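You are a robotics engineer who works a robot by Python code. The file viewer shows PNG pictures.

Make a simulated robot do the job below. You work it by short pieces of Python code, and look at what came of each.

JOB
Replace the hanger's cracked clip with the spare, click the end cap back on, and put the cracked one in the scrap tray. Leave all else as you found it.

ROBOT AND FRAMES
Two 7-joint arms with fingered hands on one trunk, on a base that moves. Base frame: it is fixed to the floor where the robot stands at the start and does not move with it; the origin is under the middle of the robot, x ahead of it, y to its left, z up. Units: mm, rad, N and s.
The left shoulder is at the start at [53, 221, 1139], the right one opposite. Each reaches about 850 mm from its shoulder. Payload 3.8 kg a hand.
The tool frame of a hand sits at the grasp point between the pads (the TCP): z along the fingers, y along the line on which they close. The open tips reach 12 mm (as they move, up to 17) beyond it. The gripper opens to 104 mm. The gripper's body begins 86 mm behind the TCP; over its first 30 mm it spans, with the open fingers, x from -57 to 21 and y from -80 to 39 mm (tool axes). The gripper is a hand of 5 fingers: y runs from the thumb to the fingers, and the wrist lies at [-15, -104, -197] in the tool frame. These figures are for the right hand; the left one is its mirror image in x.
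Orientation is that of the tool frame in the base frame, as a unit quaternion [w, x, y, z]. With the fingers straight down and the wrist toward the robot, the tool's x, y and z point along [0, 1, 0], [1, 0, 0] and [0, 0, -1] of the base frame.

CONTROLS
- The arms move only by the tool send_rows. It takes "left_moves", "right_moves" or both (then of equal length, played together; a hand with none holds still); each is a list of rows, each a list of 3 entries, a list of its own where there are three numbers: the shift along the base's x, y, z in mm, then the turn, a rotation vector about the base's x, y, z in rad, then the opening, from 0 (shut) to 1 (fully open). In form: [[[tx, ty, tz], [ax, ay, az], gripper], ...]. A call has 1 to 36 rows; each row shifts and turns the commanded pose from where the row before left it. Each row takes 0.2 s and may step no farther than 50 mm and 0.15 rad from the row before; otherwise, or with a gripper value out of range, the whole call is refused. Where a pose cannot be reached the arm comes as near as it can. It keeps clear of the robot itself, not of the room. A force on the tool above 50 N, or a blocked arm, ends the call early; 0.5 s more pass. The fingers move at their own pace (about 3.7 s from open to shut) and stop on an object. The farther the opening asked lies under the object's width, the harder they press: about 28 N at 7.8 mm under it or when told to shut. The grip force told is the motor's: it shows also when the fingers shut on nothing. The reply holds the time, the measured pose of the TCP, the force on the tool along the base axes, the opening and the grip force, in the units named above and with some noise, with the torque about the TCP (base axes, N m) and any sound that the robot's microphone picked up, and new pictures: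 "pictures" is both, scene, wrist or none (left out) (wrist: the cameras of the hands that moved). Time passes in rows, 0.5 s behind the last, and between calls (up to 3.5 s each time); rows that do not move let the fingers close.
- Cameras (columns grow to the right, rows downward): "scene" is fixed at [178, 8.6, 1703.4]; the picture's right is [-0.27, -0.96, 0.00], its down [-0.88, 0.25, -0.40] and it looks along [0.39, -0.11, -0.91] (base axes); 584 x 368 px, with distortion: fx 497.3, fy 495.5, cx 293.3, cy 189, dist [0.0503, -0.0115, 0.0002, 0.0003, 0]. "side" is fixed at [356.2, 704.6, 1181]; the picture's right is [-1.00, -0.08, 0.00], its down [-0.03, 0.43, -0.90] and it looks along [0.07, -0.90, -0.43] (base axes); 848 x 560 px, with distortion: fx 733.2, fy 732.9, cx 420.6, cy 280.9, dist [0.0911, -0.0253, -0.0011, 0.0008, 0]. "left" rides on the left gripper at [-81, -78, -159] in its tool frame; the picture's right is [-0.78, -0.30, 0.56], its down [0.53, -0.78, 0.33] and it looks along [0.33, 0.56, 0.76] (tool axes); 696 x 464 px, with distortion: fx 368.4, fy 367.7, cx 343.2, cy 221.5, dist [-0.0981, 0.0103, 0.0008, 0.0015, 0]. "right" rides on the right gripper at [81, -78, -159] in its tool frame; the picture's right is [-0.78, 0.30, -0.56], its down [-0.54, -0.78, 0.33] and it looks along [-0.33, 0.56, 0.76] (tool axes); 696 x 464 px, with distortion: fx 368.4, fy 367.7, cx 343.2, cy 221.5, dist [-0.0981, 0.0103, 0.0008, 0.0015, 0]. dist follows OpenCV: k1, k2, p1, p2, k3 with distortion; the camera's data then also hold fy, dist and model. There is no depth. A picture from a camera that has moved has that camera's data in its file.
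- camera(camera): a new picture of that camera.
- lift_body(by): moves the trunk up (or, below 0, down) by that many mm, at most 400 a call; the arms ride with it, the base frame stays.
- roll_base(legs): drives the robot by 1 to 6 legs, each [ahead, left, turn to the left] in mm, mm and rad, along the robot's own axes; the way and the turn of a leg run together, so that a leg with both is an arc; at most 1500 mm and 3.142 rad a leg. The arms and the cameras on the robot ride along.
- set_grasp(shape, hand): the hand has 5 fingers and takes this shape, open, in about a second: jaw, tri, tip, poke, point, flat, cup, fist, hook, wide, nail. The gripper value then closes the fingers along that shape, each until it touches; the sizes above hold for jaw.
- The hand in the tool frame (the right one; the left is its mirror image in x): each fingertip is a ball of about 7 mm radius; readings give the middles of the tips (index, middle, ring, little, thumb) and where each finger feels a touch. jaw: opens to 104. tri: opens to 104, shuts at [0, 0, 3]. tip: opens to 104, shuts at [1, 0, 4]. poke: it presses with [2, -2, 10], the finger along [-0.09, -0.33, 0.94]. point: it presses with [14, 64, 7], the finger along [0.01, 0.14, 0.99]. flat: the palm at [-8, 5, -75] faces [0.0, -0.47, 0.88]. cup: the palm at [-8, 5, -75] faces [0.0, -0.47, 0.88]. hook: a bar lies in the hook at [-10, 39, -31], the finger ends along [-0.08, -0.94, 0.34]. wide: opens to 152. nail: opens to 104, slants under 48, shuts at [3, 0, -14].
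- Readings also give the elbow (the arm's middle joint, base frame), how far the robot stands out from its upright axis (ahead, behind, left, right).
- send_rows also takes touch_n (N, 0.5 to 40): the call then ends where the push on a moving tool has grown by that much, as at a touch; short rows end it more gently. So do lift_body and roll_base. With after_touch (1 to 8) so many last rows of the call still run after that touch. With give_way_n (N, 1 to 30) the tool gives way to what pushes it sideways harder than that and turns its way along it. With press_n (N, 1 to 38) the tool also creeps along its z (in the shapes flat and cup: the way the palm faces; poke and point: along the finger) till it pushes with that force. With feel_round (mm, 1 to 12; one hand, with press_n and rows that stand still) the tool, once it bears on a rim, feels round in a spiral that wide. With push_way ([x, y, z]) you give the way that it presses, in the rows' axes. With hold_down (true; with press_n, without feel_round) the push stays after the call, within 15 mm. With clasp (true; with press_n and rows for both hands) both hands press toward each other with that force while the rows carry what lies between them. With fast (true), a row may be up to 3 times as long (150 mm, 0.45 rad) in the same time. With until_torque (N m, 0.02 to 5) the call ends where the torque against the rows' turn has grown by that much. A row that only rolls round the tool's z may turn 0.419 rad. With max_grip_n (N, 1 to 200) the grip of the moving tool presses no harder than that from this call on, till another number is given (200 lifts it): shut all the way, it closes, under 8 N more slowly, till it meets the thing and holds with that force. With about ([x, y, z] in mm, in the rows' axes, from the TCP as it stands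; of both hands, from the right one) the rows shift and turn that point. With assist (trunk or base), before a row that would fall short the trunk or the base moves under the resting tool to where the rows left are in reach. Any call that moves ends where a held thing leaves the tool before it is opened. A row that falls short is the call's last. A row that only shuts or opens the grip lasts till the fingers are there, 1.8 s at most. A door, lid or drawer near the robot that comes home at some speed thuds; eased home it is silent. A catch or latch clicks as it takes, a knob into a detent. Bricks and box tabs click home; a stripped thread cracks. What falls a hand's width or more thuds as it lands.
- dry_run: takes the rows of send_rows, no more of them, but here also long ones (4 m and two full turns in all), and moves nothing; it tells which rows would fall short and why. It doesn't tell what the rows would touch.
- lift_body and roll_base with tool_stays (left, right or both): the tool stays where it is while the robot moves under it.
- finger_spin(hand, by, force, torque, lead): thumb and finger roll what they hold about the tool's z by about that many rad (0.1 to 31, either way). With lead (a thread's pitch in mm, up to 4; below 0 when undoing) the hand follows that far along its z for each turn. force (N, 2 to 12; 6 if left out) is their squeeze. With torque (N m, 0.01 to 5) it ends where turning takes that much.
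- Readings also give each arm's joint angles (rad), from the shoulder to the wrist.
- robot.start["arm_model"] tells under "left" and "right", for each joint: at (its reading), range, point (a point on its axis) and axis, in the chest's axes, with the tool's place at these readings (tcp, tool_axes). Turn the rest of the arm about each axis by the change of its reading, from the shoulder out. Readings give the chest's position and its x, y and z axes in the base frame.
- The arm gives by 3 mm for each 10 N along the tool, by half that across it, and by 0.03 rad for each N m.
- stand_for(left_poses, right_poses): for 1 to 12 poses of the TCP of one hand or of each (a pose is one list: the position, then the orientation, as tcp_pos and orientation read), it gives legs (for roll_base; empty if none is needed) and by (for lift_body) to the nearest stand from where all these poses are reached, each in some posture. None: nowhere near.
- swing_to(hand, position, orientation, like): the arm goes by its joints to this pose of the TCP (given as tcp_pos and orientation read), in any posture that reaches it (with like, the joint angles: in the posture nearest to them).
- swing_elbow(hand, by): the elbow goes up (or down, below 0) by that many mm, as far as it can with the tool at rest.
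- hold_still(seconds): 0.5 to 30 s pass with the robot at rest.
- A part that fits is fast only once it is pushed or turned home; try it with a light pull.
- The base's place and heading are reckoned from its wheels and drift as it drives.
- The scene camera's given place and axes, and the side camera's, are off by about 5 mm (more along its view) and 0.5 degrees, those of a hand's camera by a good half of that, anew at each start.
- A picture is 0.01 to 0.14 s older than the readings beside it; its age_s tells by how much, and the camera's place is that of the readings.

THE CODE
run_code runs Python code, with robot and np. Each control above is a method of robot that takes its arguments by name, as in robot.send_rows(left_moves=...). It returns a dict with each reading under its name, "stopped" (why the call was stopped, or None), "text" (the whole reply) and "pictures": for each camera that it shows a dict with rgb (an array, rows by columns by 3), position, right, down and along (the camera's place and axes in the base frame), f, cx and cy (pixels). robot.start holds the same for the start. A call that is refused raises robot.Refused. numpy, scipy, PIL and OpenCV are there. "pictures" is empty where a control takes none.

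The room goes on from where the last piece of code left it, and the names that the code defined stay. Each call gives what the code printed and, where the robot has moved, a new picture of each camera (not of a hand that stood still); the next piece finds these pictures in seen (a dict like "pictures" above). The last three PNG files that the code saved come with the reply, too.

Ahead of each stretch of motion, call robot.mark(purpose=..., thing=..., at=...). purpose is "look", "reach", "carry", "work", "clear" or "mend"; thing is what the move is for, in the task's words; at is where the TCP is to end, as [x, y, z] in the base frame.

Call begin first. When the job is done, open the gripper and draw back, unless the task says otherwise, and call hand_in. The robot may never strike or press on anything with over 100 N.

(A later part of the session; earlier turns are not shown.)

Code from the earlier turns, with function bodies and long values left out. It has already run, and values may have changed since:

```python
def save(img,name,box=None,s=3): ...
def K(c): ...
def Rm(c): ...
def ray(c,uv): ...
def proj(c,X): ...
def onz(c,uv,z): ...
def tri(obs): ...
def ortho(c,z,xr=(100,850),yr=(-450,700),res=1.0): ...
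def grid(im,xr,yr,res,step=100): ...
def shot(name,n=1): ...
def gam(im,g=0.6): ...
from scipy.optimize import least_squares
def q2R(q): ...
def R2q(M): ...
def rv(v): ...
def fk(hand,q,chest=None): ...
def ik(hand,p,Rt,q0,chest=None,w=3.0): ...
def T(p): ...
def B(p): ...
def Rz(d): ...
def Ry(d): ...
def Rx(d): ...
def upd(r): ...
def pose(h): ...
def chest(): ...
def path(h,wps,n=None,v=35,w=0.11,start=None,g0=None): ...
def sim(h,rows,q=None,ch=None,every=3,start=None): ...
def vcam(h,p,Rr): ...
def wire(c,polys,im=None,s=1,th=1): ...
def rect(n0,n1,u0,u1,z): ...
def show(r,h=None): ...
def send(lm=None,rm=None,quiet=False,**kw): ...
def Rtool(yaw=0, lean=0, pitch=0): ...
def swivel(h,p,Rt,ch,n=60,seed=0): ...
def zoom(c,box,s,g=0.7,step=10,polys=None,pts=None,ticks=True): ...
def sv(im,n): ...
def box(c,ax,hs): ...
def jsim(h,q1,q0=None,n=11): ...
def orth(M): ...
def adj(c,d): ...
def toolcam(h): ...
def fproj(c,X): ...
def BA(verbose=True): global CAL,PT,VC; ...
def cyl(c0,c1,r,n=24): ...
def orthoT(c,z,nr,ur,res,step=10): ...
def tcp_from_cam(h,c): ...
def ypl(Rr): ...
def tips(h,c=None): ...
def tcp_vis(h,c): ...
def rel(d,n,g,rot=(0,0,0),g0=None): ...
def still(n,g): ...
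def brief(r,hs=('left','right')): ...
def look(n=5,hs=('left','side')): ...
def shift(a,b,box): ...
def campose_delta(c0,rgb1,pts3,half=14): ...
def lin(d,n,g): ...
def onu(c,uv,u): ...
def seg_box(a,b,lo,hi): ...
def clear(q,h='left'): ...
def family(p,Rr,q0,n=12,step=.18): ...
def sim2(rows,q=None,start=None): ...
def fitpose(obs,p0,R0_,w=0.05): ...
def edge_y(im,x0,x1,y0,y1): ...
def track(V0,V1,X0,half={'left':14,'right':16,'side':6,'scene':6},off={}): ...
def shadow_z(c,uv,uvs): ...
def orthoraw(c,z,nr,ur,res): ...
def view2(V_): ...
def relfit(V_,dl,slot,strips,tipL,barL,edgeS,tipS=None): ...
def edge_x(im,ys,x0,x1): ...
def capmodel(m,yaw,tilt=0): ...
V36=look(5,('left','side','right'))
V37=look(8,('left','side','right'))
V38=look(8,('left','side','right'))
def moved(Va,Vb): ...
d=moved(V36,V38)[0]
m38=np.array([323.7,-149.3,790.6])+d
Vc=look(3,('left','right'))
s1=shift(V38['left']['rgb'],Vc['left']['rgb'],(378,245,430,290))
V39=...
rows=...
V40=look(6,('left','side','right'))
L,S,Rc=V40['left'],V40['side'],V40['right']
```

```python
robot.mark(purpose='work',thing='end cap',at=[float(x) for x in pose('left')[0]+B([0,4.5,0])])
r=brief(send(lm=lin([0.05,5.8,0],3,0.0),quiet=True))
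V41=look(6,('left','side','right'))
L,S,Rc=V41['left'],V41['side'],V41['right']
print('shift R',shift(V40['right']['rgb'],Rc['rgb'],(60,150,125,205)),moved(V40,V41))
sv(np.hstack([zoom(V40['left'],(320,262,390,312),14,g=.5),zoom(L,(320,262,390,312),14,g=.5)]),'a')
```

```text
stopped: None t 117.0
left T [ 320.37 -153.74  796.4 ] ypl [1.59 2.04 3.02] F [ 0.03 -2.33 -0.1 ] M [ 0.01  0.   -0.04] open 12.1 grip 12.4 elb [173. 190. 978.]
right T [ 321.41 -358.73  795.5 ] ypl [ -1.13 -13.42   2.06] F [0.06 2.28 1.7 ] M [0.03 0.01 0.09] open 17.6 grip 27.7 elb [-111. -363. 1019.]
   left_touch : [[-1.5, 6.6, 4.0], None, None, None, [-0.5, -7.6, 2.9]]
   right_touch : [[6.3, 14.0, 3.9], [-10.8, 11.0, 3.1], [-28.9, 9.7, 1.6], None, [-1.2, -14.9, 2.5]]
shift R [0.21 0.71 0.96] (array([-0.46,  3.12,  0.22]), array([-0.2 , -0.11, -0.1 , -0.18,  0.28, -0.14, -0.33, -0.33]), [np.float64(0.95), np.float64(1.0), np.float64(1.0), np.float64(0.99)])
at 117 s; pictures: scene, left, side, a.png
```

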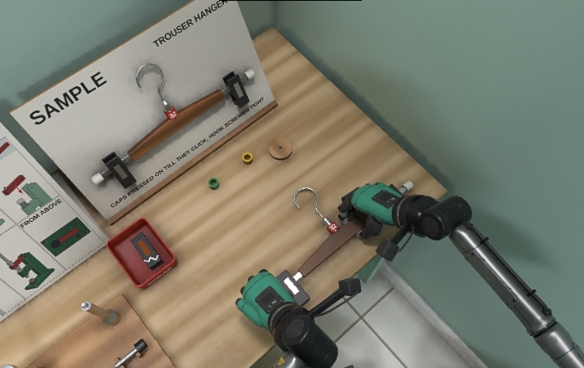

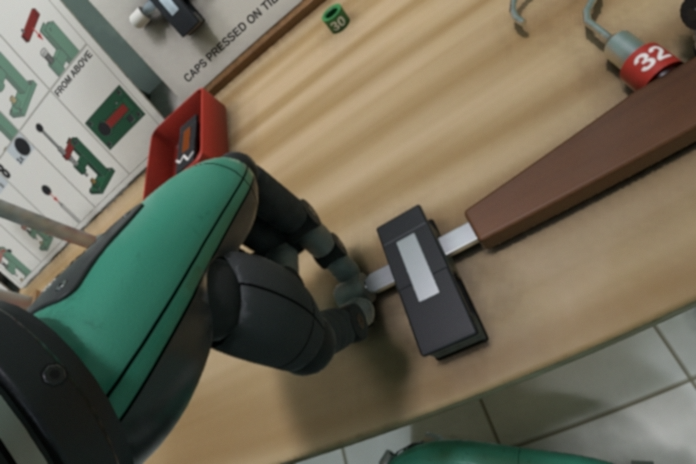

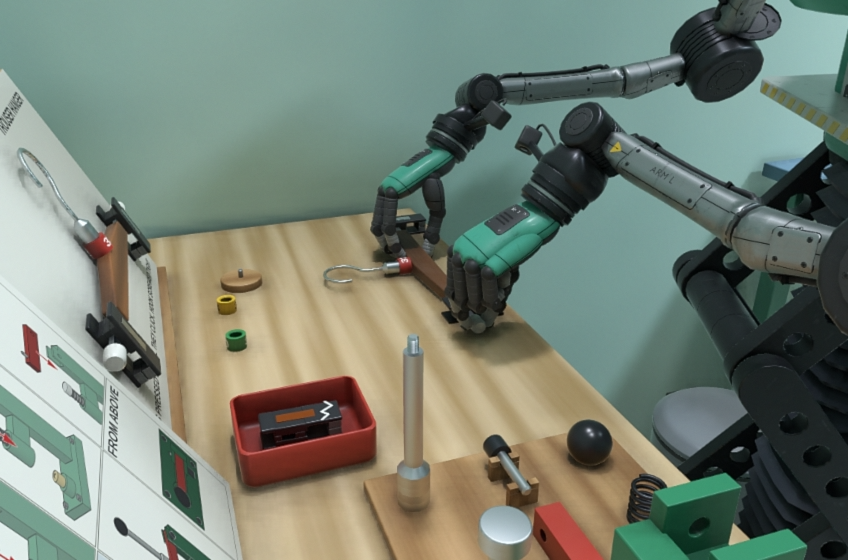

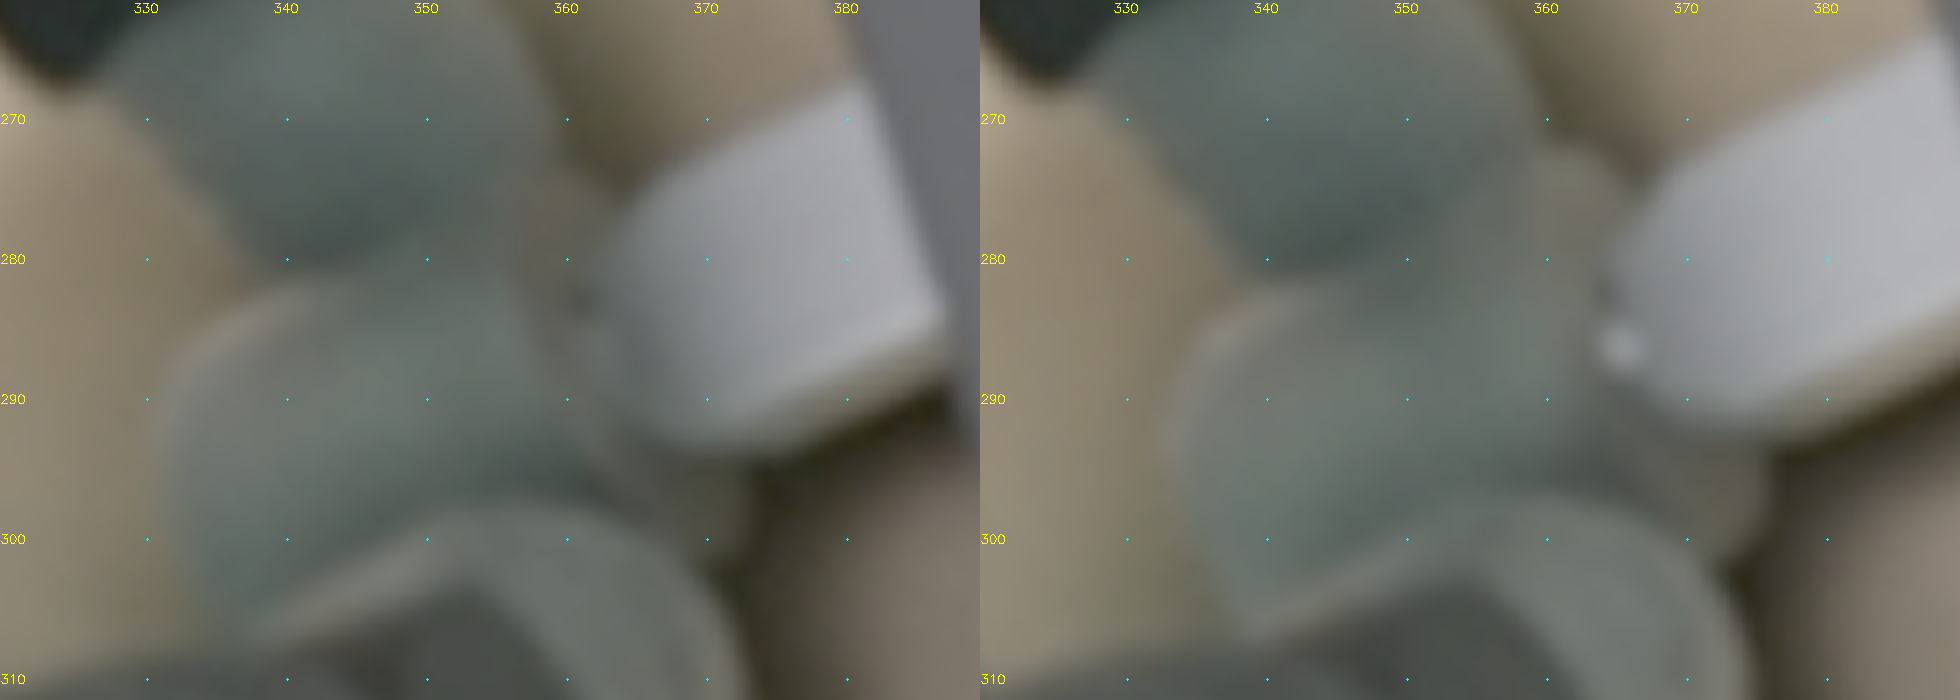

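```python
pl,Rl=pose('left');pr,Rr=pose('right')
el=pl+B([-35,45,125]);er=pr+B([-30,5,125])
lm=[[[0,0,0],[0,0,0],0.28]]+path('left',[(pl+B([0,2,30]),None,0.36),(el,None,0.8)],n=10,g0=0.28)
rm=[[[0,0,0],[0,0,0],0.33]]+path('right',[(pr+B([0,0,30]),None,0.40),(er,None,0.85)],n=10,g0=0.33)
print(np.round([np.r_[T(np.array(a[0])),a[2],T(np.array(b[0])),b[2]] for a,b in zip(lm,rm)],2))
d=robot.dry_run(left_moves=lm,right_moves=rm);print(d['text'])
```

```text
[[ 0.    0.    0.    0.28  0.    0.    0.    0.33]
 [ 0.05  0.2   5.99  0.3   0.    0.    5.46  0.34]
 [ 0.01  0.71 11.82  0.33  0.    0.   10.88  0.37]
 [-0.16  1.65 16.83  0.38 -0.02  0.   16.05  0.41]
 [-1.67  3.11 16.21  0.45 -1.22  0.2  15.82  0.48]
 [-3.55  4.84 15.86  0.52 -2.97  0.5  15.7   0.56]
 [-5.27  6.46 15.43  0.59 -4.54  0.76 15.55  0.63]
 [-6.81  7.97 14.91  0.66 -5.93  0.99 15.38  0.7 ]
 [-8.19  9.38 14.32  0.73 -7.14  1.19 15.19  0.78]
 [-6.14  6.99  9.17  0.78 -5.34  0.89 10.01  0.83]
 [-3.26  3.7   4.47  0.8  -2.83  0.47  4.96  0.85]]
every row is in reach
left fingertips at the last pose, as now bent (base frame): [[315.0, 25.0, 918.0], [295.0, 28.0, 980.0], [285.0, 42.0, 986.0], [279.0, 52.0, 990.0], [293.0, 14.0, 919.0]]
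right fingertips at the last pose, as now bent (base frame): [[427.0, -189.0, 916.0], [432.0, -204.0, 913.0], [437.0, -220.0, 912.0], [443.0, -236.0, 921.0], [396.0, -209.0, 915.0]]
at 117 s; pictures: scene, side
```

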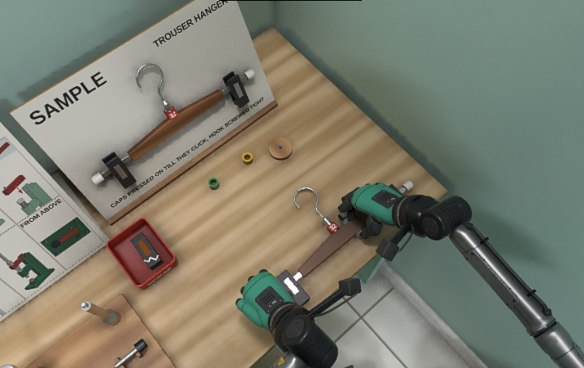

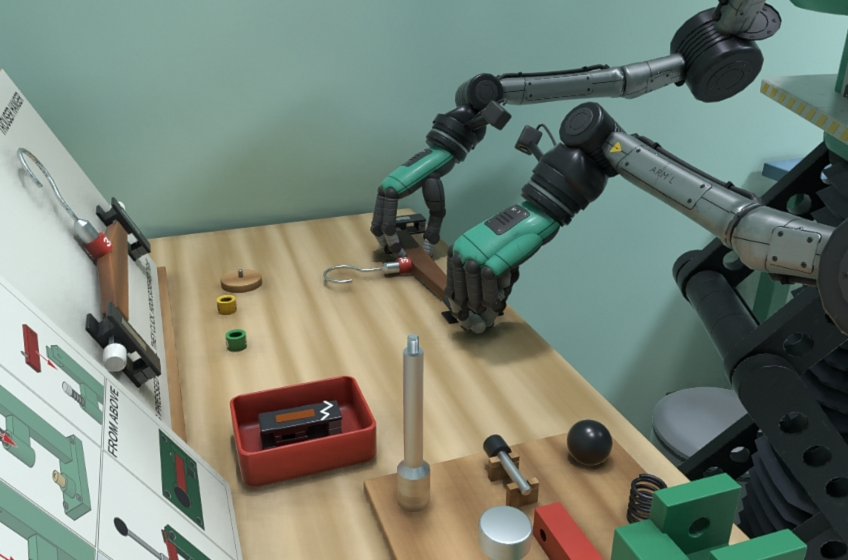

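```python
robot.mark(purpose='clear',thing='hanger and end cap',at=[float(x) for x in el])
r=brief(send(lm=lm[:1],rm=rm[:1],quiet=True))
if r['left_opening']>24 and r['right_opening']>29 and r['stopped'] is None:
    r=brief(send(lm=lm[1:],rm=rm[1:],quiet=True))
V42=look(6,('left','side','right','scene'))
sv(np.hstack([zoom(V42['scene'],(250,160,440,330),5),zoom(V42['side'],(310,190,520,360),5)])[:,:1990],'a')
```

```text
stopped: None t 118.5
left T [ 319.59 -153.27  795.7 ] ypl [1.59 1.94 2.96] F [-0.15  0.62 -1.1 ] M [-0.04  0.02 -0.02] open 29.8 grip 0.0 elb [173. 190. 978.]
right T [ 321.82 -360.46  793.7 ] ypl [ -1.19 -13.24   2.18] F [0.26 0.32 0.4 ] M [-0.03  0.   -0.02] open 37.3 grip 0.2 elb [-111. -363. 1019.]
   left_mean force : [0.41, -0.51, -0.36]
   right_mean force : [-0.31, 0.77, 0.87]
   right_touch : [None, None, [-31.0, 23.6, 8.1], None, None]
stopped: None t 121.0
left T [ 285.12 -107.37  921.2 ] ypl [1.75 1.94 2.96] F [ 0.33 -0.48 -0.1 ] M [0.   0.   0.02] open 83.6 grip 0.0 elb [168. 209. 979.]
right T [ 292.03 -355.34  919.4 ] ypl [ -1.19 -13.34   2.12] F [-0.55  0.47  0.3 ] M [-0.03  0.    0.01] open 87.2 grip 0.0 elb [-146. -393. 1050.]
at 121 s; pictures: scene, right, left, side, a.png
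```

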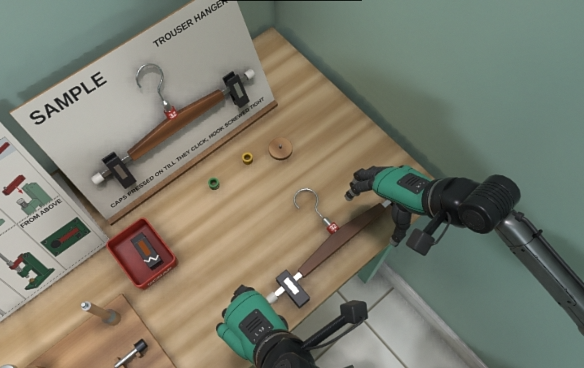

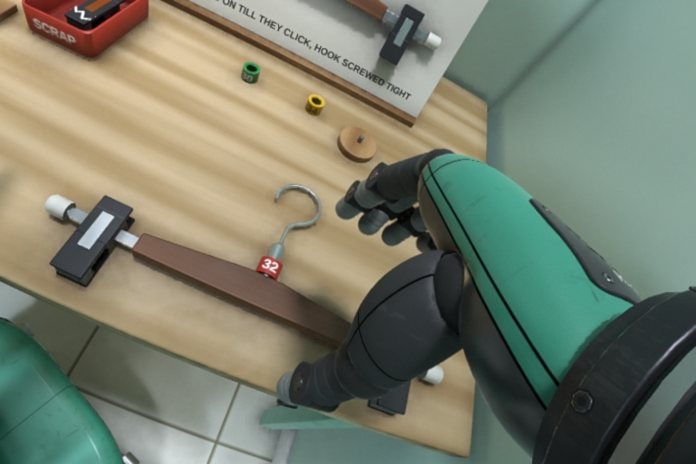

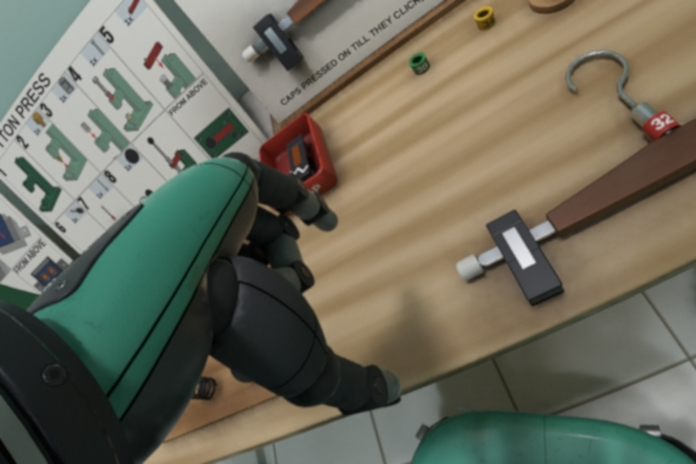

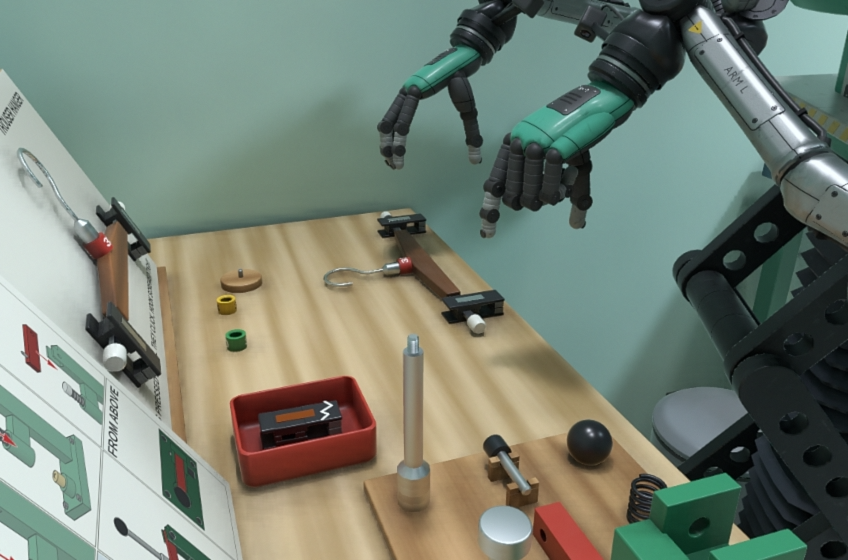

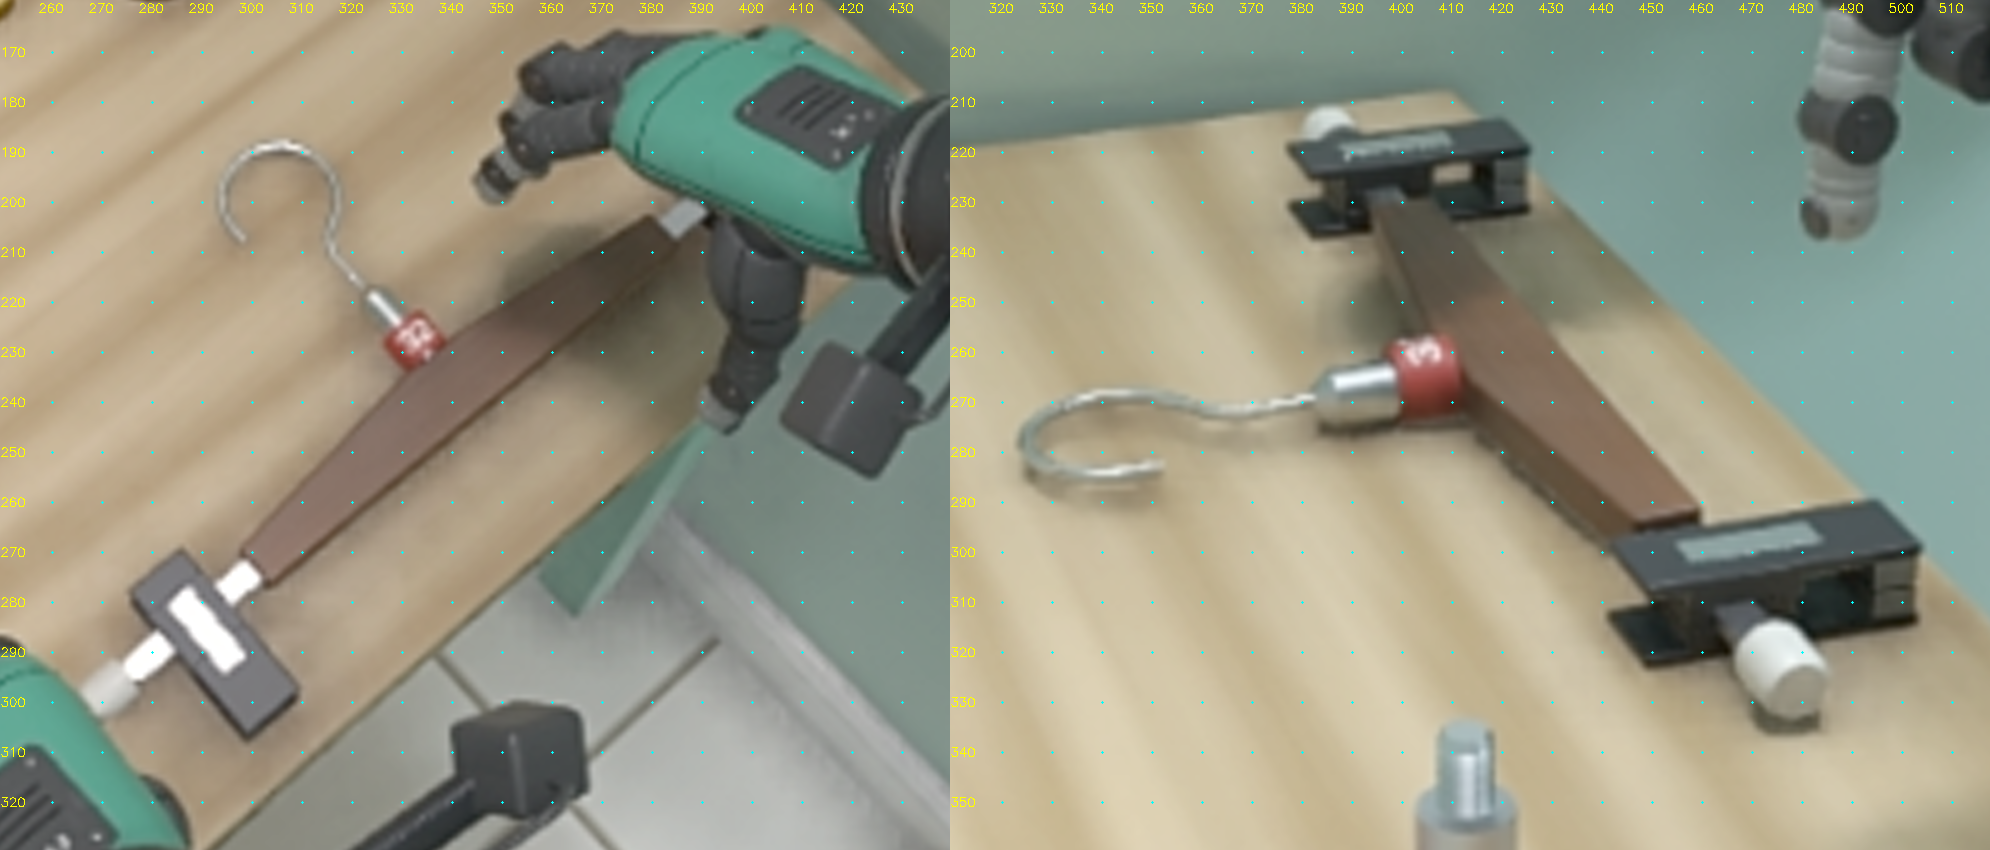

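```python
P0=robot.start['pictures']
sv(np.hstack([P0['side']['rgb'],V42['side']['rgb']]),'a')
sv(np.vstack([orthoT(V42['left'],790,(270,355),(-260,-135),0.15,10),orthoT(V42['right'],790,(270,355),(-260,-135),0.15,10)]),'b')
sv(np.hstack([zoom(P0['side'],(310,190,520,350),4),zoom(V42['side'],(310,190,520,350),4)]),'c')
```

```text
at 121 s; pictures: a.png, b.png, c.png
```

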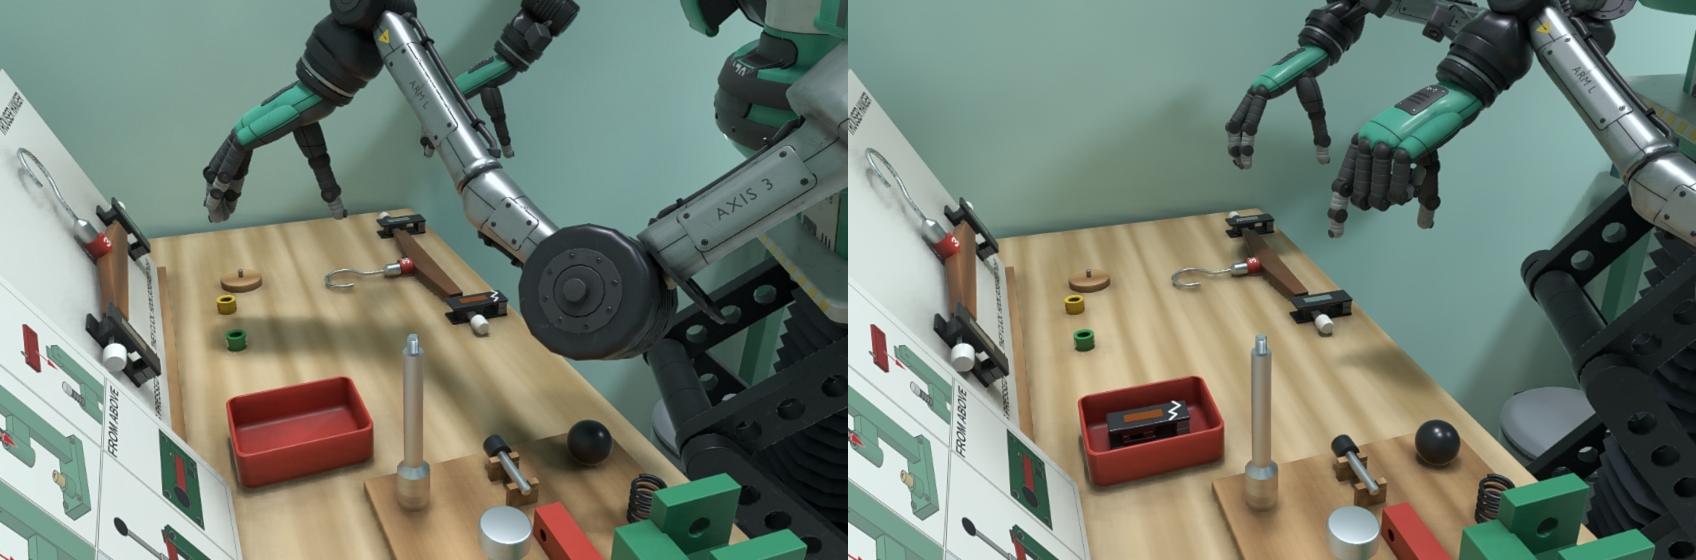

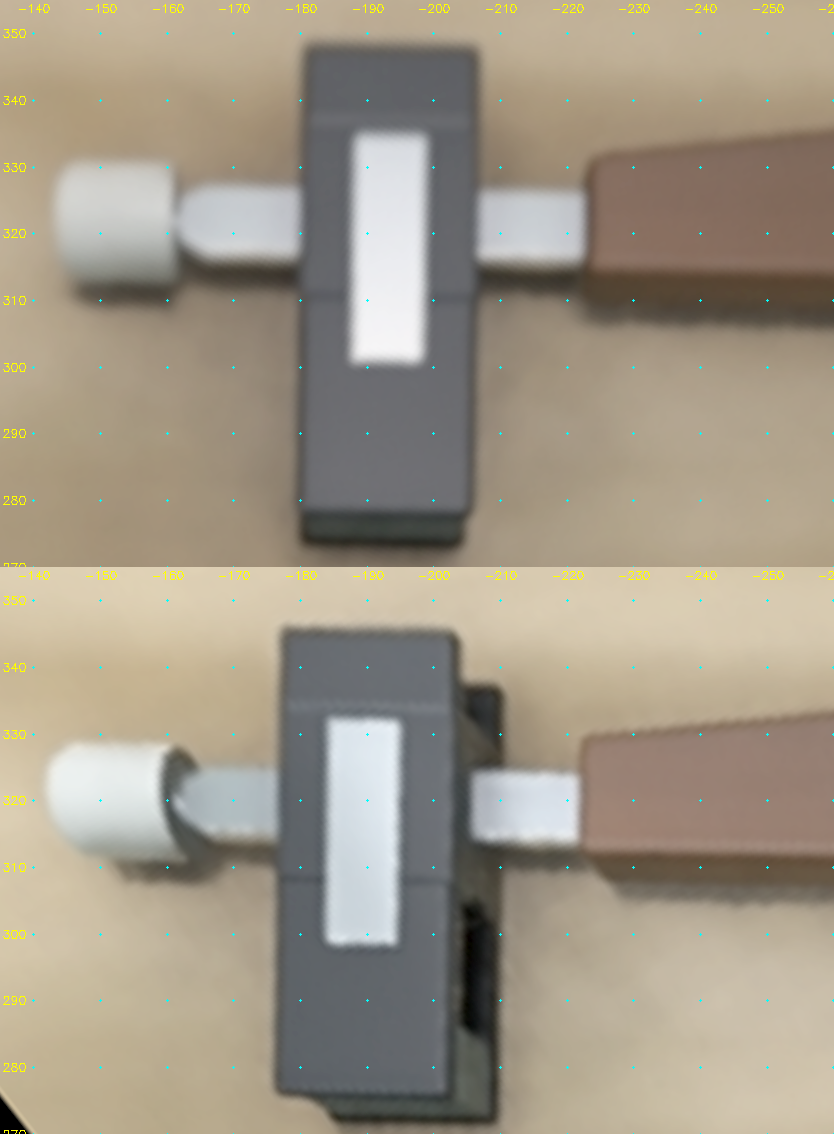

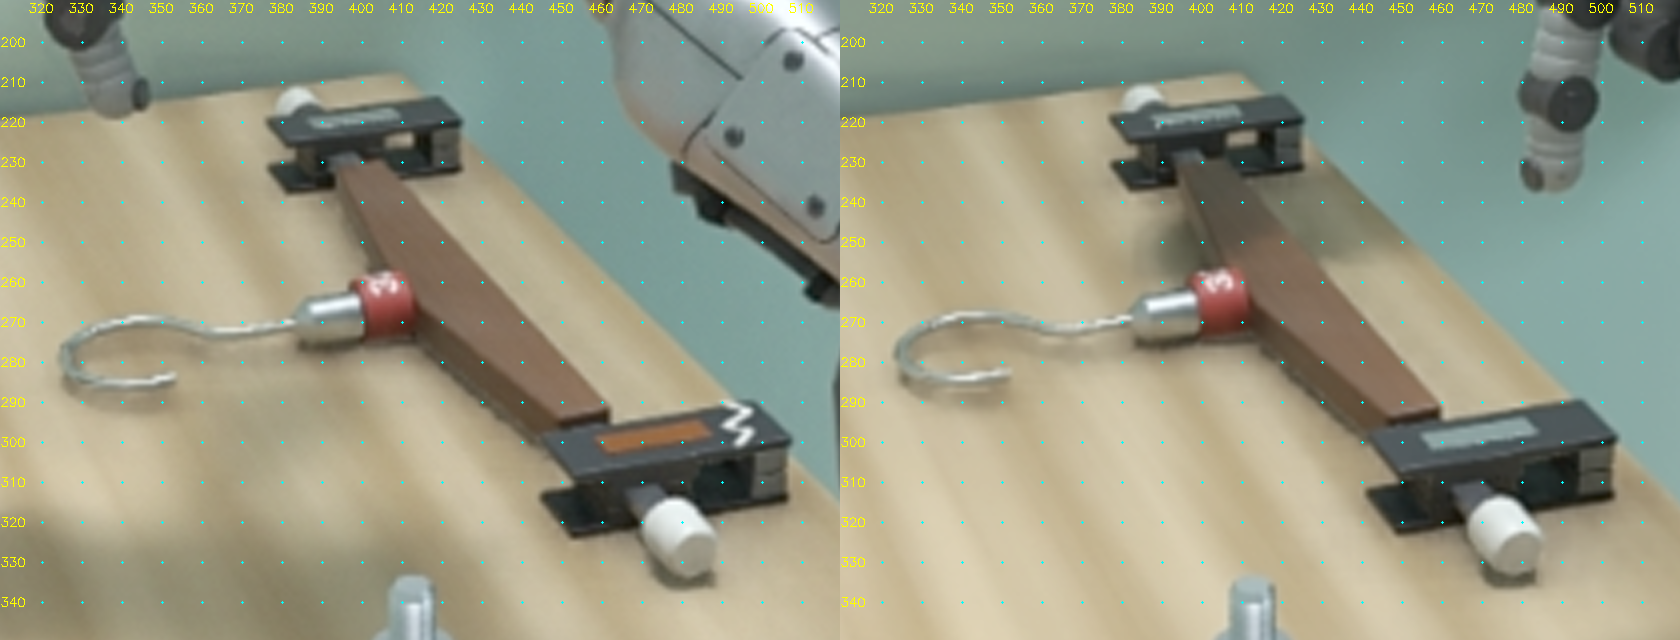

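Request:
hand_in()

```text
Handed in.
```

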